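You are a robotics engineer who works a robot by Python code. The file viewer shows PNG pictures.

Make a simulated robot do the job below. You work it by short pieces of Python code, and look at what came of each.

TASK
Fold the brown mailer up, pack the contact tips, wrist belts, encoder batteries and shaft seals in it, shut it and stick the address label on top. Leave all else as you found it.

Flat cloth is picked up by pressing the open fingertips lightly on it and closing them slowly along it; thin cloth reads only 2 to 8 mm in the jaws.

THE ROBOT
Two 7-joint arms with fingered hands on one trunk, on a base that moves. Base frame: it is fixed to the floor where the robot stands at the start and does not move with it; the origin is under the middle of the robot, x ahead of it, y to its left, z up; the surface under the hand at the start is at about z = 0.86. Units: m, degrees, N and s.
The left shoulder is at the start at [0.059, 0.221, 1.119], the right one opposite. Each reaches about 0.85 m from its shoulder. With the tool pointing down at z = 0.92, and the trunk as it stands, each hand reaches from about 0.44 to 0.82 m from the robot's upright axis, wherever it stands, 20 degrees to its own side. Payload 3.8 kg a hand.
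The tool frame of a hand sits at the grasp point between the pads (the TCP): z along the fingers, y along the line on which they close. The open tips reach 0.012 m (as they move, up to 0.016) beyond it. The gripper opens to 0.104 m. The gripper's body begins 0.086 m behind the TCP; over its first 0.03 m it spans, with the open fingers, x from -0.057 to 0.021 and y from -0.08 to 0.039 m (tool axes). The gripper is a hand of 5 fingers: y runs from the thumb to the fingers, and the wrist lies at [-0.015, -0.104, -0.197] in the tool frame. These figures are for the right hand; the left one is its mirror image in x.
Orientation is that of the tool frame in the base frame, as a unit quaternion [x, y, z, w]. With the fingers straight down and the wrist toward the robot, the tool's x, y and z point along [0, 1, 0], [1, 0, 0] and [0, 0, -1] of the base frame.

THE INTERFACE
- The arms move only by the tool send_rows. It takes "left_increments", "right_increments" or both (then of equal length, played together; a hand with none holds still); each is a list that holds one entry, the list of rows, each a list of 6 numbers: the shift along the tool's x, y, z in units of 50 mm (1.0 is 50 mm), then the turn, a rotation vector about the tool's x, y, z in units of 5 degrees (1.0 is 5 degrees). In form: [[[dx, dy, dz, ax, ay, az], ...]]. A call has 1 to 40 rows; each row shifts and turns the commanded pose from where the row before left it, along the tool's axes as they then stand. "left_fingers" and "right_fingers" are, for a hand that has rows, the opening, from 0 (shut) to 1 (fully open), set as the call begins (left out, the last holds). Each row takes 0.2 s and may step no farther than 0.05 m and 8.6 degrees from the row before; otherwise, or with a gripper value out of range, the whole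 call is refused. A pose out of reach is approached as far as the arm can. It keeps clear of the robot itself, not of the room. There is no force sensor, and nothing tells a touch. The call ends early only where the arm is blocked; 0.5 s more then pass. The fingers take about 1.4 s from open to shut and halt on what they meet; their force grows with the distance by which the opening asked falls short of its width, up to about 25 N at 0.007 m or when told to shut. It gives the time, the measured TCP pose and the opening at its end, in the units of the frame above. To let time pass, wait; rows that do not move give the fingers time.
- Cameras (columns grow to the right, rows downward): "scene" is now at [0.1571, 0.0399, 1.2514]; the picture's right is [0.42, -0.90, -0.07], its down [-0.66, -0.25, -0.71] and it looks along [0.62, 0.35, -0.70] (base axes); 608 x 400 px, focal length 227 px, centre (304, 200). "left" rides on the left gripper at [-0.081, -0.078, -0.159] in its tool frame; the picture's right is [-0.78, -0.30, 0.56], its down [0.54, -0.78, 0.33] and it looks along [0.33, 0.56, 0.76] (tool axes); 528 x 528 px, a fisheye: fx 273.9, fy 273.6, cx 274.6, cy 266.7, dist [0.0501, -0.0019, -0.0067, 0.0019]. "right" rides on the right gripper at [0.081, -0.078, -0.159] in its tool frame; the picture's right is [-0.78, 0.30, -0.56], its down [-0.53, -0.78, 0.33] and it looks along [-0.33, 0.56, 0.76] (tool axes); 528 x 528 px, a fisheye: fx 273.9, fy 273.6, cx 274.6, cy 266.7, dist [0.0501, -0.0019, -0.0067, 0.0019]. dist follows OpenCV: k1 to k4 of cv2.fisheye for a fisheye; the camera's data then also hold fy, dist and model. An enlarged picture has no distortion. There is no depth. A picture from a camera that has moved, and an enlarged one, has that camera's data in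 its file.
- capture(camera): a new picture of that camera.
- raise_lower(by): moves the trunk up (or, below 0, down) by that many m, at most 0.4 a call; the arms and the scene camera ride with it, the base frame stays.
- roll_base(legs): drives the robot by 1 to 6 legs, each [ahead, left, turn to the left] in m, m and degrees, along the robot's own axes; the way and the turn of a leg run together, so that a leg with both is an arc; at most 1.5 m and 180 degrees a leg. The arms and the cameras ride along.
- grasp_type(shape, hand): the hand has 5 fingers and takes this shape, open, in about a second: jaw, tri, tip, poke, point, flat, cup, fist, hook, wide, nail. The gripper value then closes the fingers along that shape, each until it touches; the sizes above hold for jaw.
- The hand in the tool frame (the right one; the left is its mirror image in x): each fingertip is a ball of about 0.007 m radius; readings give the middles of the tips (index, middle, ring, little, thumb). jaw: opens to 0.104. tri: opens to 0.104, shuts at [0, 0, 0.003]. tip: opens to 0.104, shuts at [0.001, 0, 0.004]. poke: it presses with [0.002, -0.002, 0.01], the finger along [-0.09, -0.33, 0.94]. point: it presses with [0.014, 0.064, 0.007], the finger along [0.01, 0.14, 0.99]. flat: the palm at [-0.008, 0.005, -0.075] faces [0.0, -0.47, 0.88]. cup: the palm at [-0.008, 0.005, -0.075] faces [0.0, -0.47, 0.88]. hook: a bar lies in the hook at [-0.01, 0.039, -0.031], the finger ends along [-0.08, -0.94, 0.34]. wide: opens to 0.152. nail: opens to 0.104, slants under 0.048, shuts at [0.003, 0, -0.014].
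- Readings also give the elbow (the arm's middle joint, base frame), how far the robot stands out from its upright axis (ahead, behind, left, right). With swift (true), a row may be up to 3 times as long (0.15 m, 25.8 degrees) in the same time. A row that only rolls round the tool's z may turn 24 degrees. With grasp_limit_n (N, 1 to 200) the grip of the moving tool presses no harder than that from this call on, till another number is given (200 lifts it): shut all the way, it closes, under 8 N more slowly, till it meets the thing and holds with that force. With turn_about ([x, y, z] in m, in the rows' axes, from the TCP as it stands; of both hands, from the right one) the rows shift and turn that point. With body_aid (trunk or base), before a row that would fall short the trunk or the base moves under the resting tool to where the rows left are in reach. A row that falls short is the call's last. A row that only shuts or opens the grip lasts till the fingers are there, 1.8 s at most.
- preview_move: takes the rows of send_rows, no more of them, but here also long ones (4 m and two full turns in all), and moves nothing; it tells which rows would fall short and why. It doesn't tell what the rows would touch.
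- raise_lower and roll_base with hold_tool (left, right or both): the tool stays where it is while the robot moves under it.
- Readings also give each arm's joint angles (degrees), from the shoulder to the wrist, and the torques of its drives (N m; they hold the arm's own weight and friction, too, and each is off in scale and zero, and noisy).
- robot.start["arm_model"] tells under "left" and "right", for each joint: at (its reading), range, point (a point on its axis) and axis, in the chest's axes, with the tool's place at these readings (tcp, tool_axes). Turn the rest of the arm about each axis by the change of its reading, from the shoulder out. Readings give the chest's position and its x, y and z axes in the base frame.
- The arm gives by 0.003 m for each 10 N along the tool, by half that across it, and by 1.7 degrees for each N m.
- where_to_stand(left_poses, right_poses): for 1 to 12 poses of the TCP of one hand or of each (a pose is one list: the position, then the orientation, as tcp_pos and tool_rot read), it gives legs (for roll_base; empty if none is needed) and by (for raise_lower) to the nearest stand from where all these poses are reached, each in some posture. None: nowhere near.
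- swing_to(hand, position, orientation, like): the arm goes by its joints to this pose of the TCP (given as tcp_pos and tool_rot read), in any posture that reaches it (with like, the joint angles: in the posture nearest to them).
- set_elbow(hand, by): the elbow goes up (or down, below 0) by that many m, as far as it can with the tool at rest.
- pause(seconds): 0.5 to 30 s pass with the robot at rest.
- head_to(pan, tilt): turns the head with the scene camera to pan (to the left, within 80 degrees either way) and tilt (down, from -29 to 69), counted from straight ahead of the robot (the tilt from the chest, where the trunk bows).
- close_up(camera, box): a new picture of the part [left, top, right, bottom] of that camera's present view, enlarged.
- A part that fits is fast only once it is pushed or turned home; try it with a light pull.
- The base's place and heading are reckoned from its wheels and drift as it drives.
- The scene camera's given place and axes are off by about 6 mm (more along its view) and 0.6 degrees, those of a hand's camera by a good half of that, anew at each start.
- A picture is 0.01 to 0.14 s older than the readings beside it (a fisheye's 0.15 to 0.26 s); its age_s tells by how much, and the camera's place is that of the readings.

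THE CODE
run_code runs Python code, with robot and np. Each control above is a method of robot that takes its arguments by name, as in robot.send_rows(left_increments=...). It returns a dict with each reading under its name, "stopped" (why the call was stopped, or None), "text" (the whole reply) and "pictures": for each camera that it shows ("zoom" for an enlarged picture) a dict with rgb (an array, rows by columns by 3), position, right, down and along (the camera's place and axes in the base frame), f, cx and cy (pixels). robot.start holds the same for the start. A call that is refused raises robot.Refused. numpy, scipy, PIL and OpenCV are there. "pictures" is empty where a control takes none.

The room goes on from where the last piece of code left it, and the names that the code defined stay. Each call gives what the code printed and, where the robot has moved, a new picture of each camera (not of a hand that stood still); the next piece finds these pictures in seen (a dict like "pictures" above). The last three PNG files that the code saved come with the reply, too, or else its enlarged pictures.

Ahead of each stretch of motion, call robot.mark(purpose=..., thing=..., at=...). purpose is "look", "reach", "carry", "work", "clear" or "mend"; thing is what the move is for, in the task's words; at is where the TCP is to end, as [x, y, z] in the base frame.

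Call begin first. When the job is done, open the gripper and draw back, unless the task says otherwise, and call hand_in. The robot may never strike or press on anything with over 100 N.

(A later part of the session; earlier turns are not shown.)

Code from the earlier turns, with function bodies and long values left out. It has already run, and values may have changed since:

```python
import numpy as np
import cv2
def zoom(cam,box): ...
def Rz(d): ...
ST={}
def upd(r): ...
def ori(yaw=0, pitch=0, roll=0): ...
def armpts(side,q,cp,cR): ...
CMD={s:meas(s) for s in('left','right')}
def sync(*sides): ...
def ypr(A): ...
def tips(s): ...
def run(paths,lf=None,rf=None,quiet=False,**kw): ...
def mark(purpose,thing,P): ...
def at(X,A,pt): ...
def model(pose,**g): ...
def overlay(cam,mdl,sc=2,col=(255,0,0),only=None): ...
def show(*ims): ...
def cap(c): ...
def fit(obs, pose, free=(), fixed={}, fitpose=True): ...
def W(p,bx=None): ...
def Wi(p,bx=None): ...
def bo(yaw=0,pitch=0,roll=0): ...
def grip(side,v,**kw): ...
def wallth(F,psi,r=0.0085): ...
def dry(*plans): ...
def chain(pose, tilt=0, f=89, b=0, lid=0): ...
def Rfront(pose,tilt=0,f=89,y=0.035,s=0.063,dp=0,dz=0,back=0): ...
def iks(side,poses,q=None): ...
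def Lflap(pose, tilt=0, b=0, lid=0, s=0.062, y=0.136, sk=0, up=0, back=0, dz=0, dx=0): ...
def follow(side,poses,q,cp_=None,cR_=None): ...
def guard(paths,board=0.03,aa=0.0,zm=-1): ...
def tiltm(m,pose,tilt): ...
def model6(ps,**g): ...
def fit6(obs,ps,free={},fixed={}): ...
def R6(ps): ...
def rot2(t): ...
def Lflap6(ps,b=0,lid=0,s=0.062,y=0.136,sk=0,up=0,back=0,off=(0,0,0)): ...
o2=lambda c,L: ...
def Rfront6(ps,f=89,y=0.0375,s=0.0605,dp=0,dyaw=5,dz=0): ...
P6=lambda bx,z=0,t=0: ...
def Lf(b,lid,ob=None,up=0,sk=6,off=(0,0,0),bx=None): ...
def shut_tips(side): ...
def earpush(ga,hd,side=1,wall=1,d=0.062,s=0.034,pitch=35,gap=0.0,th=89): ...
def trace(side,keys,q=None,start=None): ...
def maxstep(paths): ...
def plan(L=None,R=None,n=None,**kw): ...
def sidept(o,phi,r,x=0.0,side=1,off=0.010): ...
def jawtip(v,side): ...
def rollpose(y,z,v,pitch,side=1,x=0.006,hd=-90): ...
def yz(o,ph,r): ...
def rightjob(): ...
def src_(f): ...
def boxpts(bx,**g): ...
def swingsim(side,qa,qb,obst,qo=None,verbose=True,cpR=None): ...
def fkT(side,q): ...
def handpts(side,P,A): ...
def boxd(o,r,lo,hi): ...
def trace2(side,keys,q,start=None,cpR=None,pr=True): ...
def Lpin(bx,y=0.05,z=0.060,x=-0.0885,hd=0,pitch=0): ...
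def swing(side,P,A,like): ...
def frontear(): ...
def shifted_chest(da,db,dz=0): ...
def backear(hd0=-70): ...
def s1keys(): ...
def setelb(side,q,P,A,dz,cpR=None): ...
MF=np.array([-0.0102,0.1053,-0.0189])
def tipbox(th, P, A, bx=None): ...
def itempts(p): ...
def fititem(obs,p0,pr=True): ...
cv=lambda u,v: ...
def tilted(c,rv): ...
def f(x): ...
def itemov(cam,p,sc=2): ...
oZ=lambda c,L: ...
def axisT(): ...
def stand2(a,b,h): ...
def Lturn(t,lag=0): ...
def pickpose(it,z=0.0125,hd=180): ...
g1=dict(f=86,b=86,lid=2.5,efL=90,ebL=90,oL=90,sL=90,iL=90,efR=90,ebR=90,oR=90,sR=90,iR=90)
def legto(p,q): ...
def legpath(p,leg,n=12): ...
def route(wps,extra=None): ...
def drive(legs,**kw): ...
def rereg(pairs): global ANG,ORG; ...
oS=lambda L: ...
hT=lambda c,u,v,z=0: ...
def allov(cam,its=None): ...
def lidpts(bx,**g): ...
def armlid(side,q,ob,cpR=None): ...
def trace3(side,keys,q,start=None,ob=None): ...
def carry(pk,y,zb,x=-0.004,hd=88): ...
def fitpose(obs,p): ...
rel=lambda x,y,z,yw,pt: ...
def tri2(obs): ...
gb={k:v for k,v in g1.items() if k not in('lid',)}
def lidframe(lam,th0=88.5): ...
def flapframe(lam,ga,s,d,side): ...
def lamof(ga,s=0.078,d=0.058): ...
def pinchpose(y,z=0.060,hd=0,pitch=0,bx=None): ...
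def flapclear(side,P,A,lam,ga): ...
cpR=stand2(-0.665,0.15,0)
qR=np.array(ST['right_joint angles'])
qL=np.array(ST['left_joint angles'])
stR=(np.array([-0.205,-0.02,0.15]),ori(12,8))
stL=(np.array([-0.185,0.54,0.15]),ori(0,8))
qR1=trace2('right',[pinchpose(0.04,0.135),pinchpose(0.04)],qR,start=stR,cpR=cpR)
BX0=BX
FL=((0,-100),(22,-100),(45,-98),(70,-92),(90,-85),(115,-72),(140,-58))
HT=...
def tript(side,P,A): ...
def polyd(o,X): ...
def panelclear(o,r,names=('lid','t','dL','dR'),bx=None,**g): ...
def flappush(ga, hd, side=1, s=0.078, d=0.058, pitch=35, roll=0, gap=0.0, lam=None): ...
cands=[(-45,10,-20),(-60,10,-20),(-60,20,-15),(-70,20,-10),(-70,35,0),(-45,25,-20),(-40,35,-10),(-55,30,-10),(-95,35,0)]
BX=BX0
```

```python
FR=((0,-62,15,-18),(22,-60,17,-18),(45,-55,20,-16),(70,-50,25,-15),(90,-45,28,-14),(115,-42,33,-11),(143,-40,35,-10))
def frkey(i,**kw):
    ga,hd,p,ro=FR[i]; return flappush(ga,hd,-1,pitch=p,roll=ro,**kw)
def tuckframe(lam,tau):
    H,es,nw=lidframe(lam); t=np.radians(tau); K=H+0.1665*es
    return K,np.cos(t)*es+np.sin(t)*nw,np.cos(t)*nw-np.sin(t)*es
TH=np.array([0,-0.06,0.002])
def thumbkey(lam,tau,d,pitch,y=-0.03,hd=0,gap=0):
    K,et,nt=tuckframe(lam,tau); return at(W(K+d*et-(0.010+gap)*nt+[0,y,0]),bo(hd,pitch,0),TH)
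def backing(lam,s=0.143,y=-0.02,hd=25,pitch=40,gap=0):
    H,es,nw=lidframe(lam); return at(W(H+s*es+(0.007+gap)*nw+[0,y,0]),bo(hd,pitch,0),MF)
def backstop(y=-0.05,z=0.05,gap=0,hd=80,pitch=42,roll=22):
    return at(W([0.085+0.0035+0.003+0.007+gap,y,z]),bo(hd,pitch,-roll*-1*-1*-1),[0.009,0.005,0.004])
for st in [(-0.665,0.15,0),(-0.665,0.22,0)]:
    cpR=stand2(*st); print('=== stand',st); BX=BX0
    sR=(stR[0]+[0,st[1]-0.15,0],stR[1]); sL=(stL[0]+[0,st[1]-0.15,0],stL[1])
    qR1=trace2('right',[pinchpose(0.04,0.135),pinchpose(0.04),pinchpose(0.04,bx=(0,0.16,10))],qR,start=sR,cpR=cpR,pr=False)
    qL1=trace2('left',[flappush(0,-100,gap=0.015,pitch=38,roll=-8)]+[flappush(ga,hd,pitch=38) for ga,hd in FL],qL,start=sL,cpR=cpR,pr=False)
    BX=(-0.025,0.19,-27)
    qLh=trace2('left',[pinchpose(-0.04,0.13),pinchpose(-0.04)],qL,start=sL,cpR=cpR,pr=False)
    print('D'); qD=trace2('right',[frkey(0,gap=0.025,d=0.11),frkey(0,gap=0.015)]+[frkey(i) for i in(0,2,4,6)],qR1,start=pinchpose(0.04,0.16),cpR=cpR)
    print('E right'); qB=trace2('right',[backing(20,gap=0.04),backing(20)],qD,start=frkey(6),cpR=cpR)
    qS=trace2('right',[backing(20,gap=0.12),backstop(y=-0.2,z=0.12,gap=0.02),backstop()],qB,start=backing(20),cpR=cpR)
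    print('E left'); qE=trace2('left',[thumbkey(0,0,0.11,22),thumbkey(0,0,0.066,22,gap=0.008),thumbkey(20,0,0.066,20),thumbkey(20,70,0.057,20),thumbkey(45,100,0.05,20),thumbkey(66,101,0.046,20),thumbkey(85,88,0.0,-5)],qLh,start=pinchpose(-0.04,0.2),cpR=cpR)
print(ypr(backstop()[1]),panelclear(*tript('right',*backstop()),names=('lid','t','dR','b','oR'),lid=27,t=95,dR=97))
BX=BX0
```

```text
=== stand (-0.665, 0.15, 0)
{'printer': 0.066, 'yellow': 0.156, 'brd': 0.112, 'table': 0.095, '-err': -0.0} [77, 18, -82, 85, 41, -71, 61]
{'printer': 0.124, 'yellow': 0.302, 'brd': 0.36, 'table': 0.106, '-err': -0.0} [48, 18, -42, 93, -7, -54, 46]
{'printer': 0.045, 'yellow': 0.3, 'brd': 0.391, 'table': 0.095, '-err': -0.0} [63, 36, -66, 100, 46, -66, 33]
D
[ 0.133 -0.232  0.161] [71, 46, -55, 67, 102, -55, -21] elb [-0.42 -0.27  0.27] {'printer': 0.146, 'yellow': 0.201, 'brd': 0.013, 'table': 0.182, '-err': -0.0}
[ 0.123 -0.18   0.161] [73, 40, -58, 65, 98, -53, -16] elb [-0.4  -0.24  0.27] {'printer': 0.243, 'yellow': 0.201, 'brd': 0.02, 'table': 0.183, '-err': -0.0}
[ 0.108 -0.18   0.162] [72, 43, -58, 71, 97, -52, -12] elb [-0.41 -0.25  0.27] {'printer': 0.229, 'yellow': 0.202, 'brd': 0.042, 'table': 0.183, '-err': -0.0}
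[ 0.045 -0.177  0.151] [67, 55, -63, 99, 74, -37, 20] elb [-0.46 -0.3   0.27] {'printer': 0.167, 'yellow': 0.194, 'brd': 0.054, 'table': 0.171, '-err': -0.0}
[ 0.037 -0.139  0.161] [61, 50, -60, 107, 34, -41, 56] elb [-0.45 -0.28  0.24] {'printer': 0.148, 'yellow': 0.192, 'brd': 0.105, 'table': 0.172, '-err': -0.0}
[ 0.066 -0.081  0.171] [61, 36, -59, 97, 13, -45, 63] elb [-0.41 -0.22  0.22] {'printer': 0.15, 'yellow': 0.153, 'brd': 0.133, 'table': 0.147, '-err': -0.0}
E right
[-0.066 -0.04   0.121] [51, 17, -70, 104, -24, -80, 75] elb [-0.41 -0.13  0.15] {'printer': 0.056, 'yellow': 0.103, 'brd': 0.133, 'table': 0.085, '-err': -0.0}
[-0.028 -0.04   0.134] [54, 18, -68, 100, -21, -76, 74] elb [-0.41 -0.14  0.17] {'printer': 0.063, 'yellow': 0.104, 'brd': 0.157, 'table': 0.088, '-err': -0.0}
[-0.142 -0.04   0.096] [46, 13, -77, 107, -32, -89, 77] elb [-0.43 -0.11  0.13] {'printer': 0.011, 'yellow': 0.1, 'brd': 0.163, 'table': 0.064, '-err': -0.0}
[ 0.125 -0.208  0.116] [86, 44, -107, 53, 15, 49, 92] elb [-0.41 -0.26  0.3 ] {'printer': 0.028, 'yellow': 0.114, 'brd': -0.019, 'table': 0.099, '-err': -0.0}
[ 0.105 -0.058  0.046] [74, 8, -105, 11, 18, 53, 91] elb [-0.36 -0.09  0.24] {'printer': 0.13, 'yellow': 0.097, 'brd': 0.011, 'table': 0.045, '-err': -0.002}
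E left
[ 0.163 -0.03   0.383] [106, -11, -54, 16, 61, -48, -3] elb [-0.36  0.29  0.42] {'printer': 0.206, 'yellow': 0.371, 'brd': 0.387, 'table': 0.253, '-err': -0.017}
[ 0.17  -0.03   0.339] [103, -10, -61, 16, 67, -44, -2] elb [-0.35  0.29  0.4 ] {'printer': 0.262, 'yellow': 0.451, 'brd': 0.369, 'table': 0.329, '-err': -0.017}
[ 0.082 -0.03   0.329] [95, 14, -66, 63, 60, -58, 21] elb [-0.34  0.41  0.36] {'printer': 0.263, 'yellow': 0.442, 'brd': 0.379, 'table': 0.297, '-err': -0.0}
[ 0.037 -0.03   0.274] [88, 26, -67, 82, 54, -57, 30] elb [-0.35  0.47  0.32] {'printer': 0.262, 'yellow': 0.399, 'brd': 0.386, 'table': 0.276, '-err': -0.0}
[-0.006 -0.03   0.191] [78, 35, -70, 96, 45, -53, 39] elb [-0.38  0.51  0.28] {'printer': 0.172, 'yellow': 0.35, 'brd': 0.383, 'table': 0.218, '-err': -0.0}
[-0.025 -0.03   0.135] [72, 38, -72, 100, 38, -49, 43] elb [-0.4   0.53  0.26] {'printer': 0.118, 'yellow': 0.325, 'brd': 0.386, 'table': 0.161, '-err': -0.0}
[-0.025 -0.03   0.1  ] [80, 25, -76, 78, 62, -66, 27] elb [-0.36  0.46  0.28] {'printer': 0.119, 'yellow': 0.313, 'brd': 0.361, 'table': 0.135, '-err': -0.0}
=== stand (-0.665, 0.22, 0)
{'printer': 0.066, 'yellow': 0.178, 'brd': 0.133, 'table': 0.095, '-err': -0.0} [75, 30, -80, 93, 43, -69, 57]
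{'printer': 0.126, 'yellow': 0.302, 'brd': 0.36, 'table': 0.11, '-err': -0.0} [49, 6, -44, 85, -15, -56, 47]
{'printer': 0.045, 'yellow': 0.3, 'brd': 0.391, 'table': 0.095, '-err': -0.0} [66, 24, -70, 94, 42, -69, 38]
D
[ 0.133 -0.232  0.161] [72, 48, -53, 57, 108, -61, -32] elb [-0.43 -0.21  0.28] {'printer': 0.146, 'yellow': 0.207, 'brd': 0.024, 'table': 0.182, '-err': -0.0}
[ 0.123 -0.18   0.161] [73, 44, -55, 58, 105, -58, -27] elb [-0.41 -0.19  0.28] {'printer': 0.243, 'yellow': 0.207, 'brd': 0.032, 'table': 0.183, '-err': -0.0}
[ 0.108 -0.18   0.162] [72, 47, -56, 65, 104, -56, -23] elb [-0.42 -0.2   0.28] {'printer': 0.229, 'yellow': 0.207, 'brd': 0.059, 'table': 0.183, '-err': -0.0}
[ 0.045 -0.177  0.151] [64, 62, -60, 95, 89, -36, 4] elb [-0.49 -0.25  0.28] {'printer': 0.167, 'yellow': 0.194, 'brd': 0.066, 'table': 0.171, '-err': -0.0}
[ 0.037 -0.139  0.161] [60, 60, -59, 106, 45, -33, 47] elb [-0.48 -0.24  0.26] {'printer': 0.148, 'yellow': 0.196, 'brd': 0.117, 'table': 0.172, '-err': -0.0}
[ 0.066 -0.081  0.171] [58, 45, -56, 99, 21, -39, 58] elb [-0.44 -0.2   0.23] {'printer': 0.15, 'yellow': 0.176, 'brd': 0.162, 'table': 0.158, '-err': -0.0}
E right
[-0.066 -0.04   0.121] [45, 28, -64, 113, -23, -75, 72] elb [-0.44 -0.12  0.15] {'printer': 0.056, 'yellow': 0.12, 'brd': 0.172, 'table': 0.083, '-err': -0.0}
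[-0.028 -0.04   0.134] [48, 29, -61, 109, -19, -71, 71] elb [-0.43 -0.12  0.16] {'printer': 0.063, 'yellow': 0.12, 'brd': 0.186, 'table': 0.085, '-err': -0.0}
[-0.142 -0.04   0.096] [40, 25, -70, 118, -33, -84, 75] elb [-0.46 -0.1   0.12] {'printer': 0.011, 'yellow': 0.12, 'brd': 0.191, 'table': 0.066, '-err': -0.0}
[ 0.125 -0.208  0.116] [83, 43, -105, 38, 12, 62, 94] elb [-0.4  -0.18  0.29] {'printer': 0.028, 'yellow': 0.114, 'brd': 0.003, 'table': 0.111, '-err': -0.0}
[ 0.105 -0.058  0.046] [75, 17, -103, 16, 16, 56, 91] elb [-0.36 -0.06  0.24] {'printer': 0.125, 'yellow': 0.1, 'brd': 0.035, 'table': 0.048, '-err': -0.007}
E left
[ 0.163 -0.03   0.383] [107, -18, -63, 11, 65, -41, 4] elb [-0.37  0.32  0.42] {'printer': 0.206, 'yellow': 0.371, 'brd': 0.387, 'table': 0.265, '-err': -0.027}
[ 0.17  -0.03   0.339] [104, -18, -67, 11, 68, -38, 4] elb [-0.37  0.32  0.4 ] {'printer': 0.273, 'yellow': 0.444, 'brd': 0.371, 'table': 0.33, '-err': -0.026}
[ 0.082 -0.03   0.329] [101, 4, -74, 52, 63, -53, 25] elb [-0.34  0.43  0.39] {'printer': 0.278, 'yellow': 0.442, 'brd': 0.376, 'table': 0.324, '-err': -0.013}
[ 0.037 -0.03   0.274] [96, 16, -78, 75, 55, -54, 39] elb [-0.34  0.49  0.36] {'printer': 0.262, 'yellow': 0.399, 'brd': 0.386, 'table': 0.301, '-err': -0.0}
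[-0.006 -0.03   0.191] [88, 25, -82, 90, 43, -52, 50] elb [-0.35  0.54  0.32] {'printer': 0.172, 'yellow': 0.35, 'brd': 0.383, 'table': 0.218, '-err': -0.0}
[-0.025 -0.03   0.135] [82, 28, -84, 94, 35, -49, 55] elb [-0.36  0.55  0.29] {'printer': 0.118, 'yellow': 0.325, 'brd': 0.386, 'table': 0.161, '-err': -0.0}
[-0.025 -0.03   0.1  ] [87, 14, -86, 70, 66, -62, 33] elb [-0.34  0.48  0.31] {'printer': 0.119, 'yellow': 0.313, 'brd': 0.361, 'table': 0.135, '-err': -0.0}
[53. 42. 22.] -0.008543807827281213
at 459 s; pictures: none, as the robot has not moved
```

```python
def backstop(y=-0.055,z=0.055,gap=0,hd=78,pitch=35,roll=27):
    return at(W([0.085+0.0035+0.003+0.007+gap,y,z]),bo(hd,pitch,roll),[0.009,0.005,0.004])
for st,bx in [((-0.665,0.17,0),(-0.015,0.195,-42))]:
    cpR=stand2(*st); print('=== stand',st); BX=BX0
    sR=(stR[0]+[0,st[1]-0.15,0],stR[1]); sL=(stL[0]+[0,st[1]-0.15,0],stL[1])
    qR1=trace2('right',[pinchpose(0.04,0.135),pinchpose(0.04),pinchpose(0.04,bx=(0,0.15,5))],qR,start=sR,cpR=cpR,pr=False)
    qL1=trace2('left',[flappush(0,-100,gap=0.015,pitch=38,roll=-8)]+[flappush(ga,hd,pitch=38) for ga,hd in FL],qL,start=sL,cpR=cpR,pr=False)
    BX=(0,0.15,5); k0=pinchpose(-0.04); 
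    qLh=trace2('left',[pinchpose(-0.04,0.13),k0],qL,start=sL,cpR=cpR)
    BX=bx
    qLh=trace2('left',[pinchpose(-0.04)],qLh,start=k0,cpR=cpR)
    print('D'); qD=trace2('right',[frkey(0,gap=0.025,d=0.11),frkey(0,gap=0.015)]+[frkey(i) for i in(0,2,4,6)],qR1,start=(np.array([-0.15,0.0,0.2]),ori(10,10)),cpR=cpR)
    bk=lambda **k:backing(20,y=0.0,hd=38,**k)
    print('E right'); qB=trace2('right',[bk(gap=0.04),bk()],qD,start=frkey(6),cpR=cpR)
    k1=(W([-0.06,-0.2,0.16]),bo(50,38,10))
    qS=trace2('right',[k1,backstop(y=-0.2,z=0.1,gap=0.02),backstop()],qB,start=bk(),cpR=cpR)
    print('E left'); qE=trace2('left',[thumbkey(0,0,0.11,25),thumbkey(0,0,0.066,25,gap=0.008),thumbkey(20,0,0.066,20),thumbkey(20,70,0.057,20),thumbkey(45,100,0.05,20),thumbkey(66,101,0.046,20),thumbkey(85,88,0.0,-5)],qLh,start=pinchpose(-0.04,0.2),cpR=cpR)
    print(ypr(backstop()[1]),panelclear(*tript('right',*backstop()),names=('lid','t','dR','b','oR'),lid=27,t=95,dR=97))
BX=BX0
```

```text
=== stand (-0.665, 0.17, 0)
{'printer': 0.068, 'yellow': 0.166, 'brd': 0.118, 'table': 0.095, '-err': -0.0} [76, 20, -81, 87, 40, -73, 65]
{'printer': 0.124, 'yellow': 0.302, 'brd': 0.36, 'table': 0.106, '-err': -0.0} [48, 14, -42, 91, -9, -55, 46]
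[-0.088 -0.04   0.13 ] [76, 6, -69, 77, 32, -90, 66] elb [-0.35  0.39  0.26] {'printer': 0.098, 'yellow': 0.256, 'brd': 0.246, 'table': 0.165, '-err': -0.0}
[-0.088 -0.04   0.06 ] [70, 6, -72, 75, 28, -83, 69] elb [-0.36  0.39  0.23] {'printer': 0.074, 'yellow': 0.205, 'brd': 0.244, 'table': 0.095, '-err': -0.0}
[-0.089 -0.04   0.06 ] [67, 37, -68, 93, 62, -58, 10] elb [-0.4   0.54  0.24] {'printer': 0.062, 'yellow': 0.229, 'brd': 0.293, 'table': 0.095, '-err': -0.0}
D
[ 0.133 -0.232  0.161] [72, 66, -68, 97, 88, -39, 14] elb [-0.49 -0.31  0.3 ] {'printer': 0.164, 'yellow': 0.18, 'brd': 0.053, 'table': 0.182, '-err': -0.0}
[ 0.123 -0.18   0.161] [75, 57, -69, 92, 81, -40, 21] elb [-0.46 -0.29  0.29] {'printer': 0.204, 'yellow': 0.186, 'brd': 0.062, 'table': 0.183, '-err': -0.0}
[ 0.108 -0.18   0.162] [75, 58, -70, 96, 78, -40, 25] elb [-0.46 -0.29  0.3 ] {'printer': 0.191, 'yellow': 0.204, 'brd': 0.083, 'table': 0.183, '-err': -0.0}
[ 0.045 -0.177  0.151] [69, 61, -70, 115, 42, -43, 62] elb [-0.48 -0.3   0.28] {'printer': 0.129, 'yellow': 0.189, 'brd': 0.107, 'table': 0.171, '-err': -0.0}
[ 0.037 -0.139  0.161] [66, 50, -69, 116, 16, -59, 82] elb [-0.44 -0.26  0.25] {'printer': 0.12, 'yellow': 0.195, 'brd': 0.165, 'table': 0.172, '-err': -0.0}
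[ 0.066 -0.081  0.171] [68, 37, -71, 103, 3, -64, 84] elb [-0.4  -0.21  0.24] {'printer': 0.126, 'yellow': 0.17, 'brd': 0.141, 'table': 0.172, '-err': -0.0}
E right
[-0.06  -0.034  0.121] [65, 16, -83, 98, -15, -84, 86] elb [-0.38 -0.11  0.21] {'printer': 0.064, 'yellow': 0.127, 'brd': 0.139, 'table': 0.131, '-err': -0.0}
[-0.022 -0.034  0.134] [67, 20, -80, 97, -12, -79, 85] elb [-0.38 -0.13  0.22] {'printer': 0.068, 'yellow': 0.129, 'brd': 0.158, 'table': 0.134, '-err': -0.0}
[-0.06 -0.2   0.16] [59, 59, -77, 140, -9, -69, 92] elb [-0.48 -0.29  0.25] {'printer': 0.07, 'yellow': 0.143, 'brd': 0.142, 'table': 0.146, '-err': -0.0}
[ 0.125 -0.208  0.096] [84, 63, -104, 85, 13, 21, 95] elb [-0.47 -0.3   0.31] {'printer': 0.078, 'yellow': 0.103, 'brd': 0.016, 'table': 0.098, '-err': -0.0}
[ 0.105 -0.063  0.051] [77, 35, -99, 60, 17, 18, 92] elb [-0.39 -0.2   0.27] {'printer': 0.113, 'yellow': 0.097, 'brd': 0.036, 'table': 0.053, '-err': -0.0}
E left
[ 0.161 -0.03   0.386] [106, -13, -51, 12, 78, -47, -23] elb [-0.36  0.3   0.42] {'printer': 0.21, 'yellow': 0.386, 'brd': 0.399, 'table': 0.274, '-err': -0.015}
[ 0.168 -0.03   0.342] [102, -13, -53, 12, 79, -44, -25] elb [-0.36  0.3   0.4 ] {'printer': 0.266, 'yellow': 0.448, 'brd': 0.376, 'table': 0.33, '-err': -0.014}
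[ 0.082 -0.03   0.329] [108, -13, -51, 3, 82, -60, -32] elb [-0.36  0.3   0.43] {'printer': 0.273, 'yellow': 0.433, 'brd': 0.391, 'table': 0.336, '-err': -0.022}
[ 0.037 -0.03   0.274] [105, -11, -50, 3, 84, -66, -37] elb [-0.35  0.31  0.41] {'printer': 0.265, 'yellow': 0.399, 'brd': 0.413, 'table': 0.319, '-err': -0.046}
[-0.006 -0.03   0.191] [97, -8, -50, 3, 88, -68, -46] elb [-0.34  0.32  0.38] {'printer': 0.18, 'yellow': 0.361, 'brd': 0.418, 'table': 0.233, '-err': -0.068}
[-0.025 -0.03   0.135] [91, -6, -51, 3, 93, -66, -53] elb [-0.34  0.33  0.34] {'printer': 0.129, 'yellow': 0.343, 'brd': 0.435, 'table': 0.169, '-err': -0.075}
[-0.025 -0.03   0.1  ] [91, -13, -65, 3, 81, -71, -32] elb [-0.35  0.3   0.34] {'printer': 0.129, 'yellow': 0.327, 'brd': 0.392, 'table': 0.134, '-err': -0.067}
[36. 35. 27.] -0.00686517144216525
at 459 s; pictures: none, as the robot has not moved
```

```python
legs=route([(-0.667,0.17,0)])
mark('reach','brown mailer',np.array([-0.205,0.0,0.15]))
r=drive(legs)
r=upd(robot.head_to(pan=-4,tilt=38))
c=cap('scene'); cr=cap('right'); cl=cap('left')
ON=['lid','t','dL','dR','f','b','oL','oR']
show(overlay(c,model(BX,**g1),only=ON),overlay(cr,model(BX,**g1),only=ON),overlay(cl,model(BX,**g1),only=ON))
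```

```text
[-0.67  0.17  0.  ] leg [ 0.22  0.   -1.38] {'brd': 0.21, 'box': 0.11, 'printer': 0.1, 'leg': 0.33, 'edge': 0.26}
stopped None axis [-0.667  0.169  0.481]
left jaw p [-0.2024  0.562   0.1531] ypr [1.1 8.  0.1] err mm [-8.9 -4.7  2.9] deg 0.4 gap 0.038 q [56.4, 97.6, -56.8, 120.9, 65.9, -44.6, 37.4] elb [-0.643  0.684  0.371]
right jaw p [-0.2079 -0.0017  0.1484] ypr [12.4  8.2 -0.1] err mm [-11.9  -6.3   0.1] deg 0.3 gap 0.0727 q [72.0, 69.9, -70.1, 132.6, 47.3, -65.7, 55.8] elb [-0.512 -0.318  0.31 ]
at 463 s; pictures: scene, right, left, v244.png, v245.png, v246.png
```

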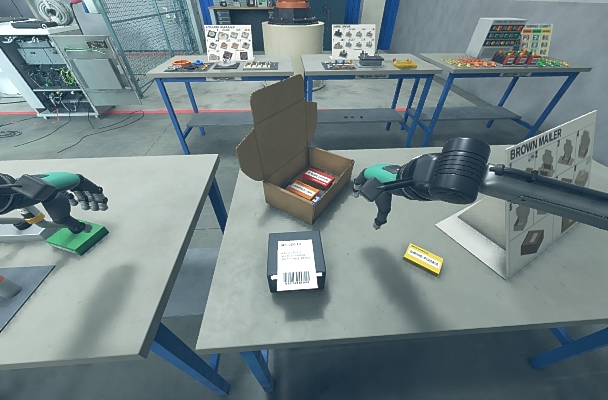

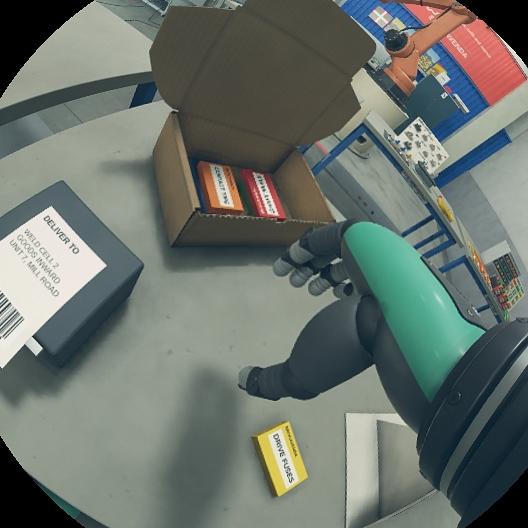

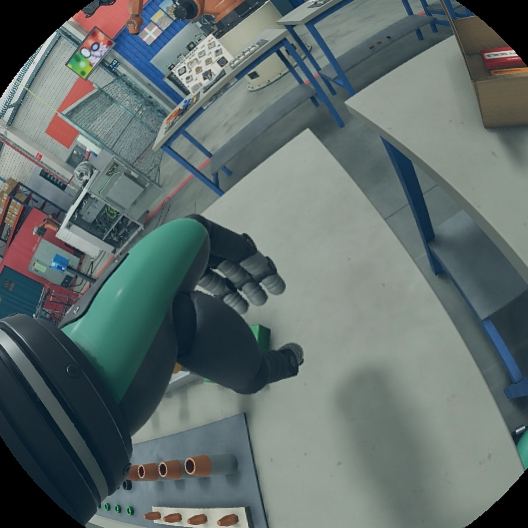

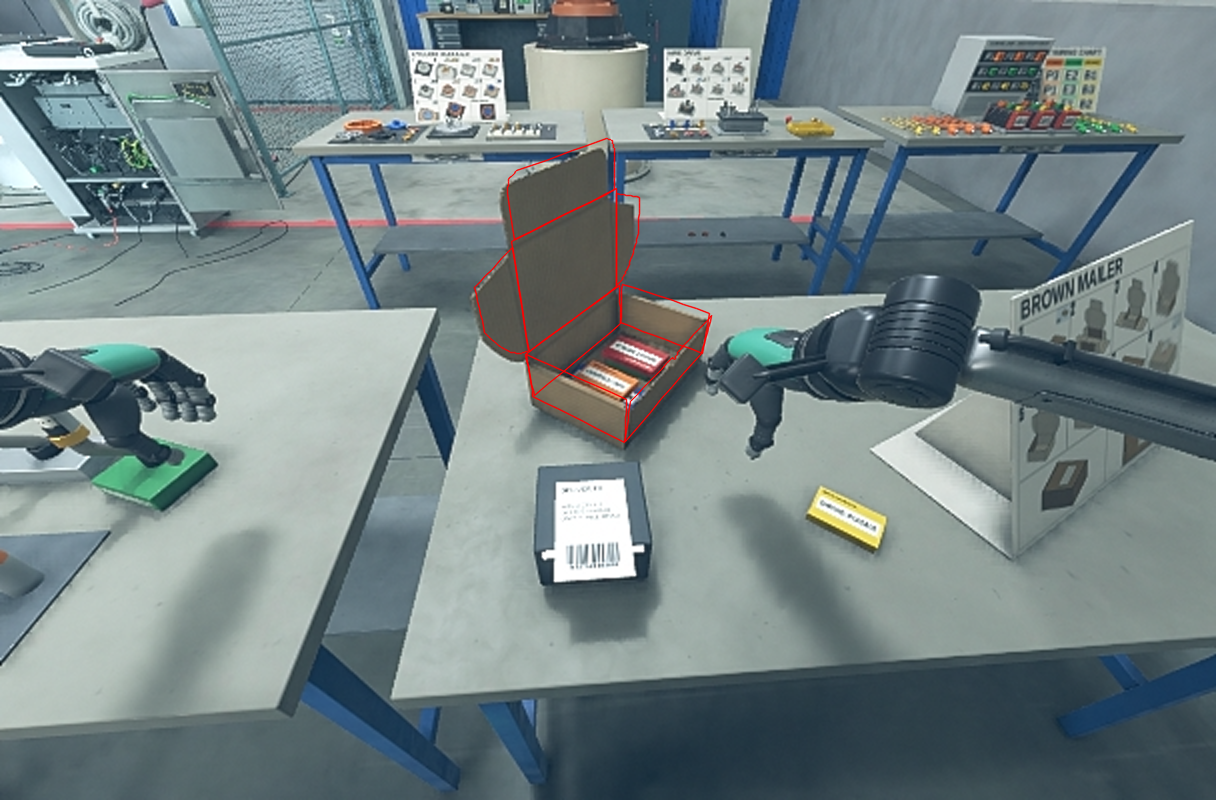

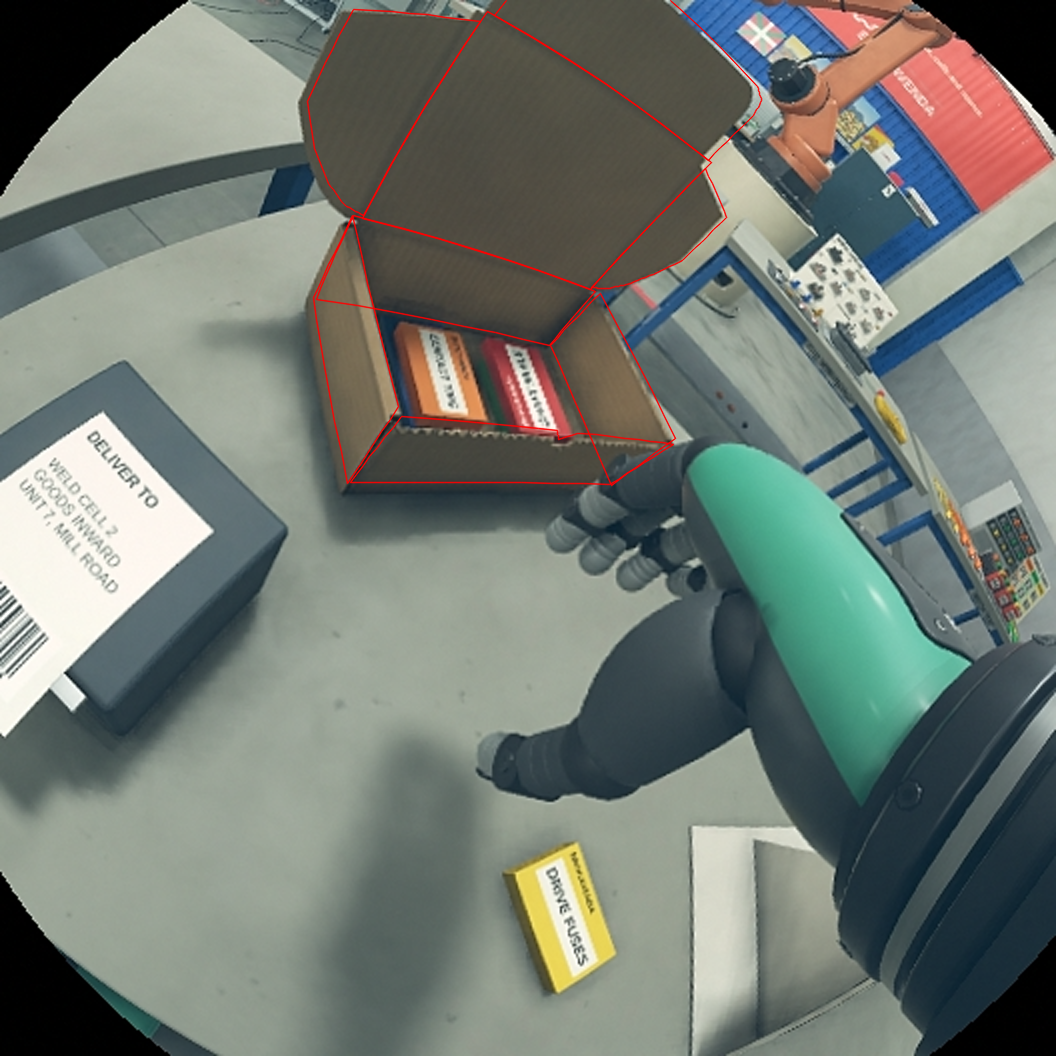

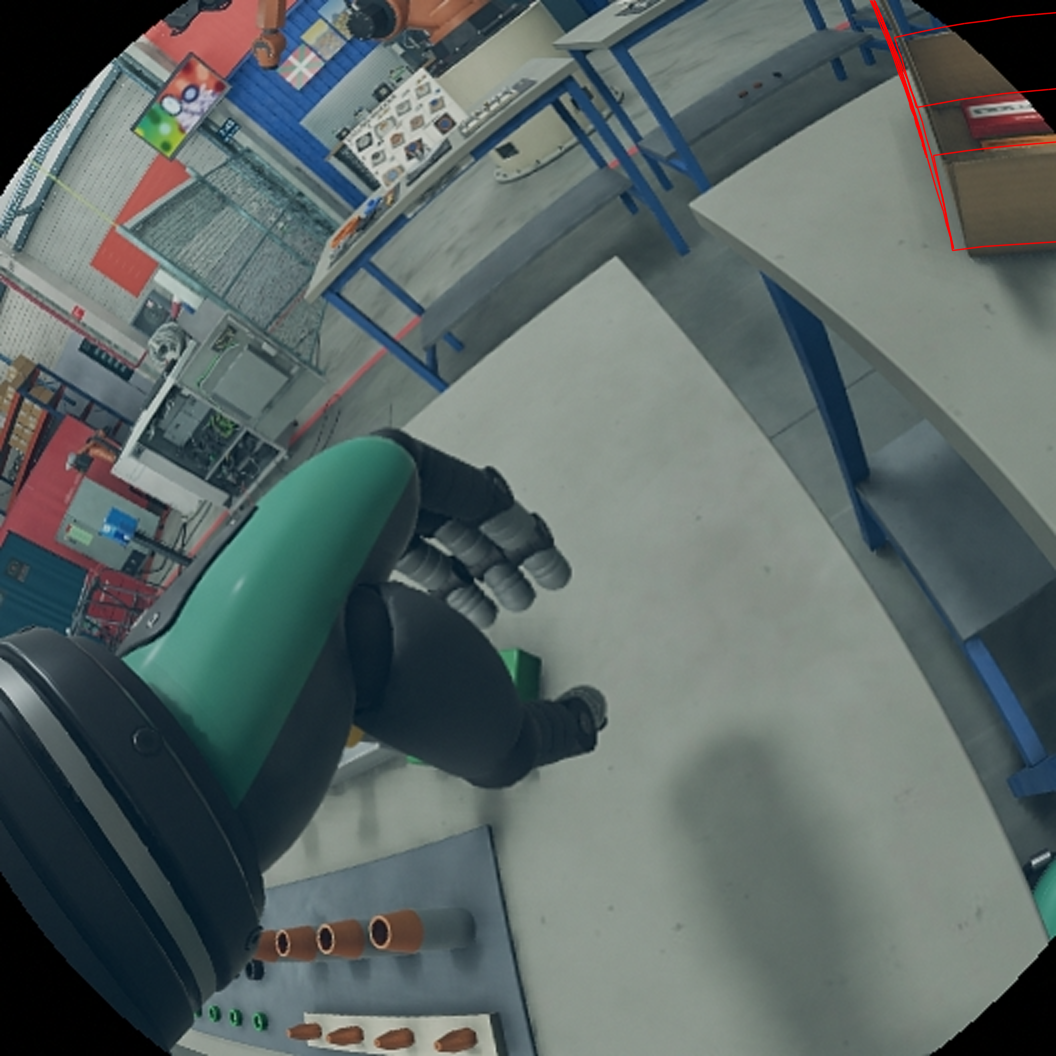

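```python
sync()
ps,g=fit(o2(cr,[('dL',5,344,11),('dL',4,300,103),('dR',5,720,216),('lid',3,703,161),('f',2,398,428),('f',6,668,445),('base',1,347,491),('dL',0,353,217),('dR',0,597,291)]),BX,{'lid':2.5},fixed=gb)
BX=ps; BX0=BX
zbr=zoom('right',[120,0,390,270]); show(overlay(zbr,model(BX,**g),only=ON))
print('printer foot',hT(cr,121,738),' top far right',hT(cr,289,533,0.073),' top far left',hT(cr,125,361,0.073))
```

```text
pose [ 0.0355  0.0957 52.5955] {'f': 86.0, 'b': 86.0, 'efL': 90.0, 'ebL': 90.0, 'oL': 90.0, 'sL': 90.0, 'iL': 90.0, 'efR': 90.0, 'ebR': 90.0, 'oR': 90.0, 'sR': 90.0, 'iR': 90.0, 'lid': -0.1} res mm [2.7 1.  3.3 3.4 1.3 5.3 0.5 4.1 7.3]
printer foot [-0.3116  0.0971  0.    ]  top far right [-0.204   0.0965  0.073 ]  top far left [-0.2035  0.215   0.073 ]
at 463 s; pictures: v247.png
```

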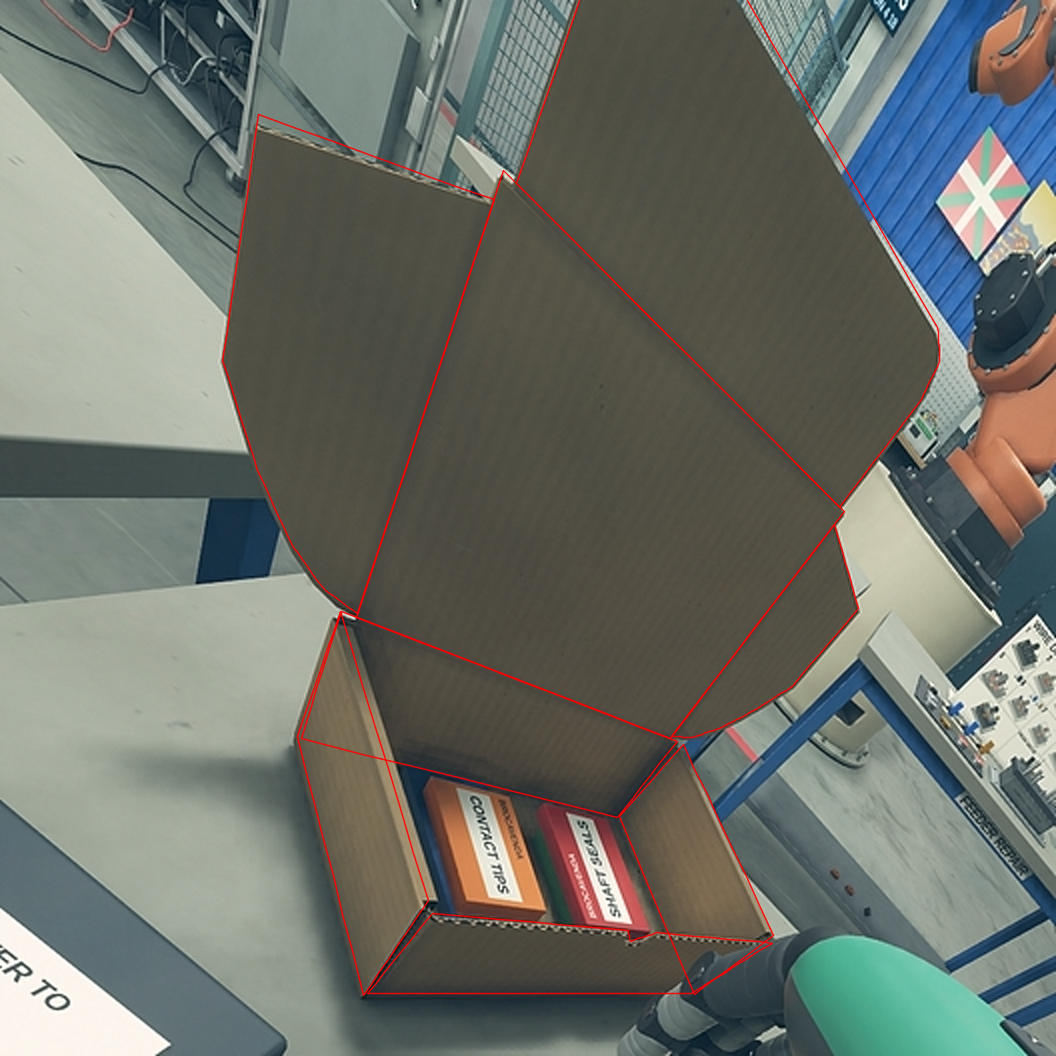

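```python
LAM0=-2.6
def lamof(ga,s=0.078,d=0.058): return LAM0+np.degrees(0.188*min(1,max(ga,0)/22)/d*s*np.cos(np.radians(ga))/0.74)
kL=[flappush(0,-92,gap=0.02,d=0.13,pitch=32,roll=-6),flappush(0,-100,gap=0.012,pitch=38,roll=-8)]
kR=[pinchpose(0.04,0.135,hd=-4,pitch=3),pinchpose(0.04,0.09),pinchpose(0.04,0.060)]
trace2('left',kL,np.array(ST['left_joint angles'])); trace2('right',kR,np.array(ST['right_joint angles']))
p=plan(L=kL,R=kR)
print([round(panelclear(*tript('left',*k),lid=0)*1000) for k in p['left']])
print([np.round(Wi(k[0]),3).tolist() for k in p['left'][-6:]])
```

```text
[0.135 0.254 0.158] [56, 64, -56, 100, 100, -25, -21] elb [-0.51  0.64  0.27] {'printer': 0.186, 'yellow': 0.491, 'brd': 0.606, 'table': 0.181, '-err': -0.0}
[0.128 0.181 0.158] [56, 46, -49, 82, 113, -32, -44] elb [-0.46  0.59  0.23] {'printer': 0.187, 'yellow': 0.462, 'brd': 0.569, 'table': 0.167, '-err': -0.0}
[-0.088  0.04   0.135] [80, 39, -70, 77, 86, -58, -15] elb [-0.4  -0.21  0.29] {'printer': 0.101, 'yellow': 0.163, 'brd': 0.125, 'table': 0.169, '-err': -0.0}
[-0.088  0.04   0.09 ] [77, 36, -72, 71, 88, -58, -23] elb [-0.39 -0.2   0.28] {'printer': 0.15, 'yellow': 0.2, 'brd': 0.121, 'table': 0.125, '-err': -0.0}
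[-0.088  0.04   0.06 ] [75, 35, -72, 70, 87, -55, -24] elb [-0.39 -0.2   0.27] {'printer': 0.127, 'yellow': 0.19, 'brd': 0.121, 'table': 0.095, '-err': -0.0}
rows 11 board 0.121 arm-arm 0.25 zmin 0.095 ikerr 0.0001 every row is in reach
[260, 237, 212, 183, 152, 120, 90, 63, 39, 21, 16]
[[0.153, 0.318, 0.157], [0.143, 0.285, 0.158], [0.136, 0.256, 0.158], [0.131, 0.229, 0.158], [0.129, 0.204, 0.158], [0.128, 0.181, 0.158]]
at 463 s; pictures: scene
```

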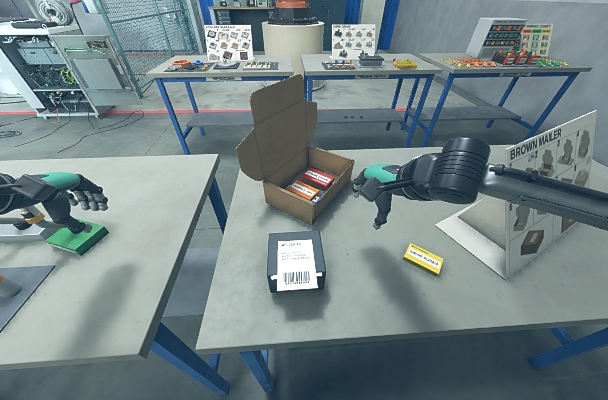

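```python
mark('reach','brown mailer',kR[-1][0])
r=upd(robot.grasp_type(shape='tri',hand='left'))
p=plan(L=kL,R=kR,n=13)
r=run(p,lf=0.0,rf=0.42)
cr=cap('right'); cl=cap('left'); g1b=dict(g1,lid=0)
show(overlay(cr,model(BX,**g1b),only=ON),overlay(cl,model(BX,**g1b),only=ON))
print(np.round([Wi(x) for x in tips('left')],3)); print(np.round([Wi(x) for x in tips('right')],3))
```

```text
rows 13 board 0.121 arm-arm 0.25 zmin 0.095 ikerr 0.0001 every row is in reach
left tri p [-0.0326  0.3046  0.1574] ypr [-47.5  38.   -8. ] err mm [-2.1 -2.8 -0.2] deg 0.1 gap 0.0003 q [55.2, 46.5, -48.6, 82.5, 112.4, -32.6, -43.4] elb [-0.46   0.585  0.224]
right jaw p [-0.049   0.0496  0.0613] ypr [52.7  0.2  0.1] err mm [ 1.1 -0.1  1.3] deg 0.3 gap 0.0432 q [73.1, 34.5, -69.8, 69.6, 85.8, -56.2, -25.0] elb [-0.392 -0.194  0.265]
[[0.115 0.178 0.158]
 [0.132 0.174 0.156]
 [0.161 0.216 0.193]
 [0.174 0.218 0.196]
 [0.125 0.185 0.151]]
[[-0.058  0.045  0.057]
 [-0.059  0.029  0.057]
 [-0.058  0.011  0.06 ]
 [-0.056 -0.004  0.073]
 [-0.118  0.039  0.059]]
at 468 s; pictures: scene, right, left, v248.png, v249.png
```

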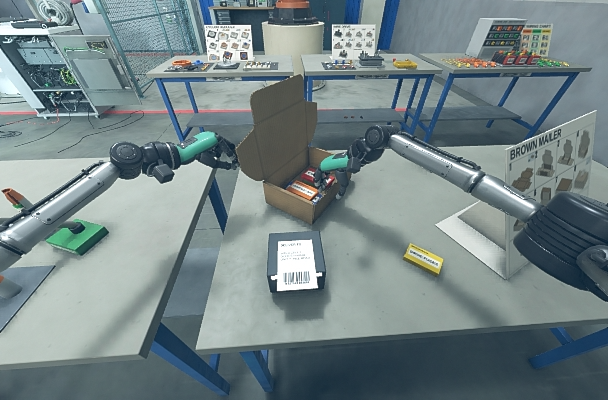

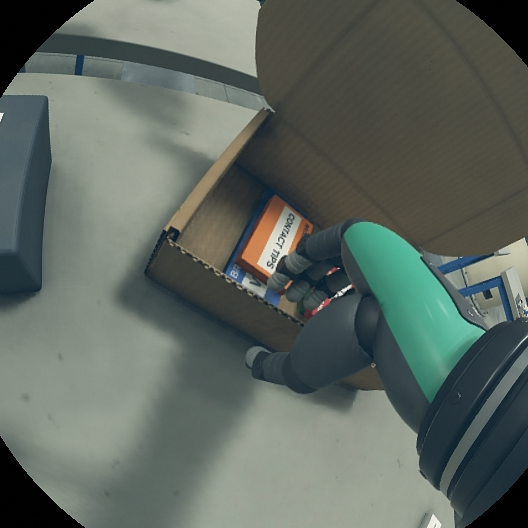

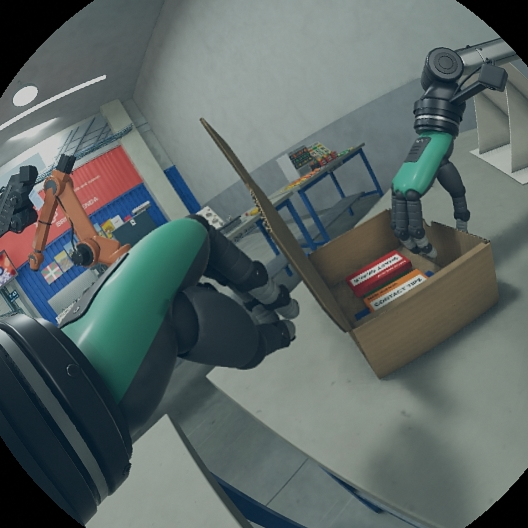

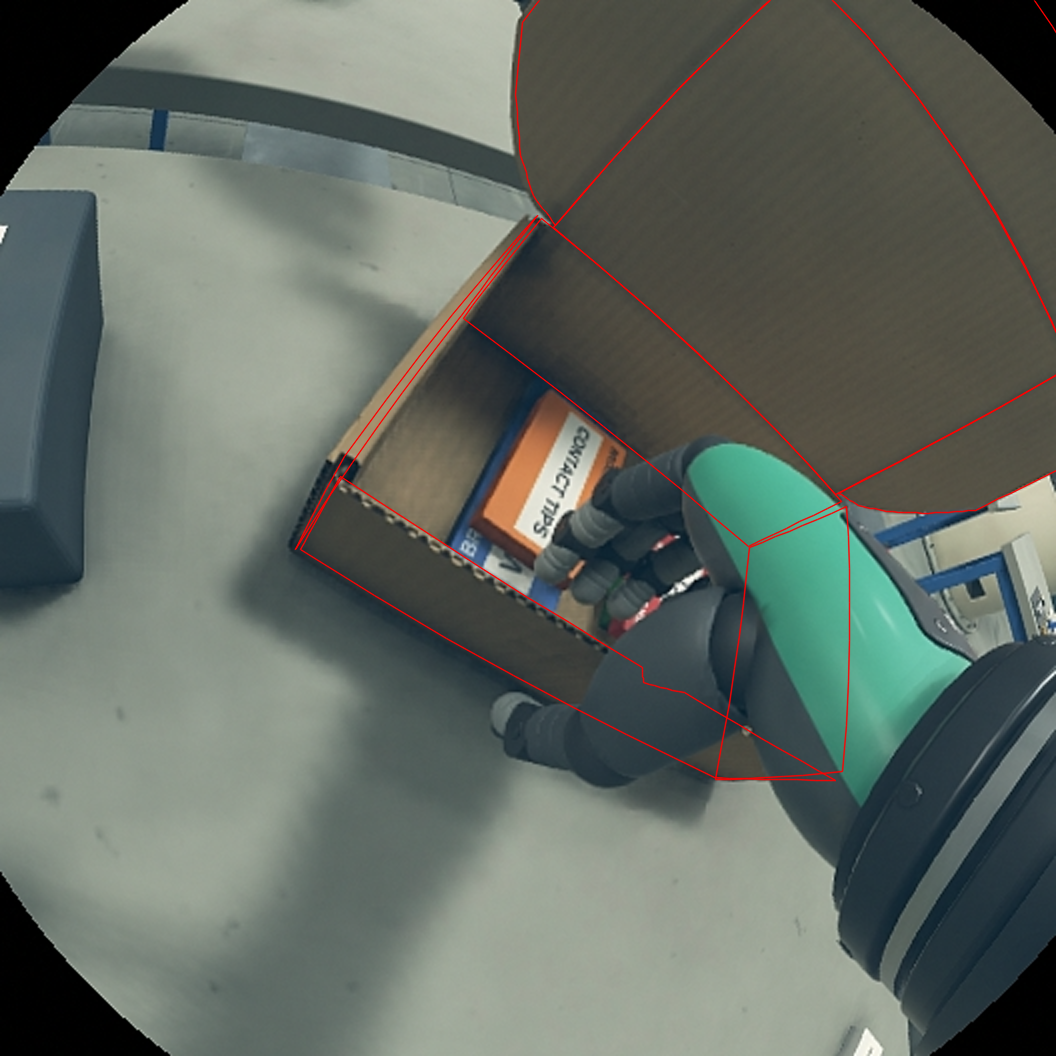

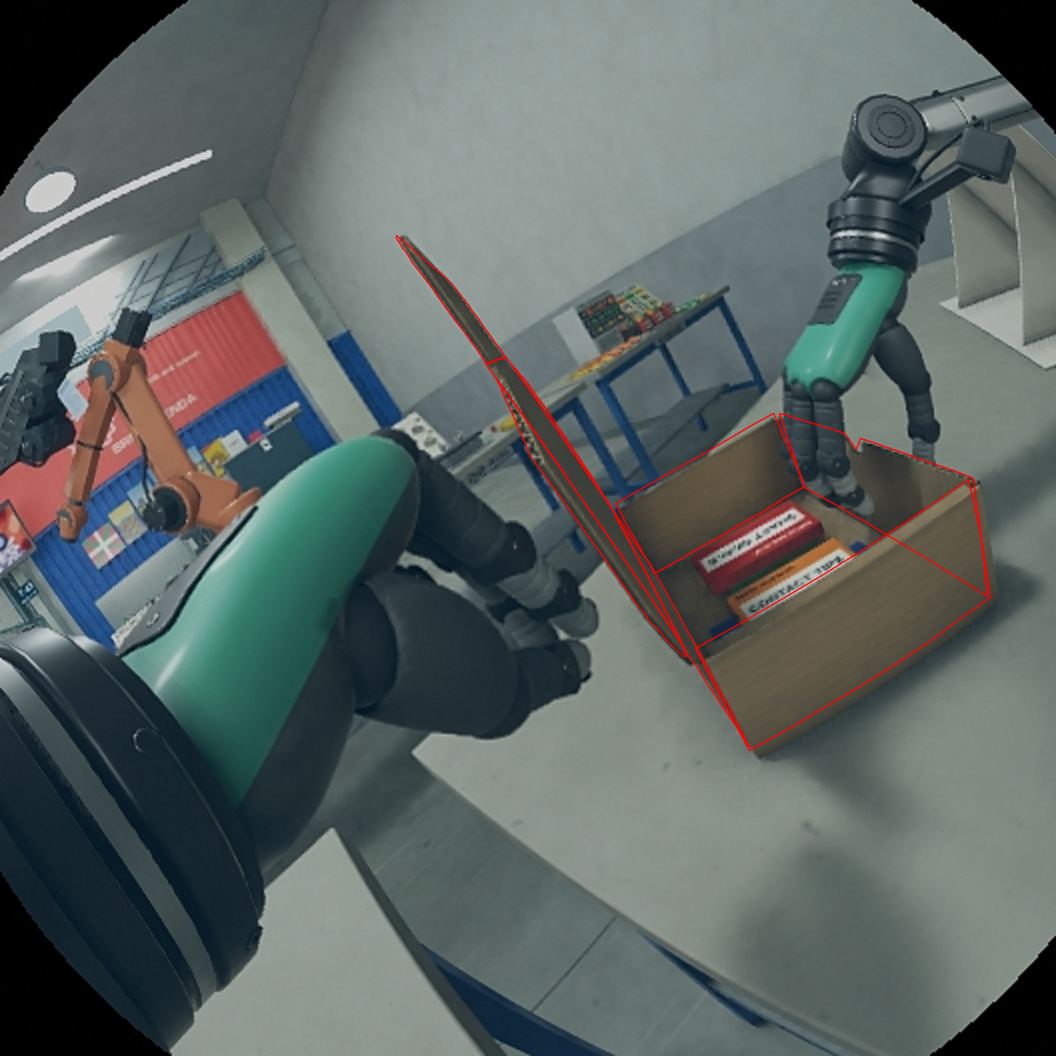

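```python
mark('work','brown mailer',pinchpose(0.04,0.054)[0])
r=grip('right',0.0)
P,A=CMD['right']; r=run({'right':[(P,A),(P,A),(P-[0,0,0.003],A),(P-[0,0,0.006],A)]})
def hdL(ga): return np.interp(ga,[f[0] for f in FL],[f[1] for f in FL])
def lkey(ga,**k): return flappush(ga,hdL(ga),1,pitch=38,roll=np.interp(ga,[0,45],[-8,0]),**k)
kL=[lkey(g_) for g_ in (0,8,16,22,35,48,60)]
mark('work','brown mailer',kL[-1][0])
r=run(plan(L=kL,n=10))
cr=cap('right'); cl=cap('left'); gg=dict(g1,lid=2.5+lamof(60),dL=60)
show(overlay(cr,model(BX,**gg),only=ON),overlay(cl,model(BX,**gg),only=ON))
```

```text
left tri p [-0.0332  0.307   0.1589] ypr [-47.5  38.   -7.9] err mm [-2.7 -0.3  1.3] deg 0.2 gap 0.0003 q [55.2, 46.5, -48.6, 82.5, 112.4, -32.6, -43.5] elb [-0.459  0.586  0.228]
right jaw p [-0.0486  0.0503  0.0602] ypr [52.9  0.5  0.1] err mm [1.4 0.6 6.2] deg 0.6 gap 0.0 q [72.8, 34.3, -69.7, 69.2, 85.9, -55.9, -25.7] elb [-0.394 -0.194  0.263]
rows 10 board 0.506 arm-arm 0.173 zmin 0.156 ikerr 0.0 every row is in reach
left tri p [-0.0682  0.2325  0.1566] ypr [-42.2  37.9  -0.1] err mm [-3.7  1.1  0.9] deg 0.4 gap 0.0003 q [58.5, 48.5, -61.1, 100.8, 59.0, -19.7, 8.7] elb [-0.46   0.593  0.232]
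right jaw p [-0.0485  0.0503  0.0602] ypr [52.9  0.4 -0.1] err mm [1.5 0.6 6.2] deg 0.5 gap 0.0 q [72.9, 34.4, -69.6, 69.4, 85.9, -56.1, -25.7] elb [-0.391 -0.193  0.261]
at 473 s; pictures: scene, right, left, v250.png, v251.png
```

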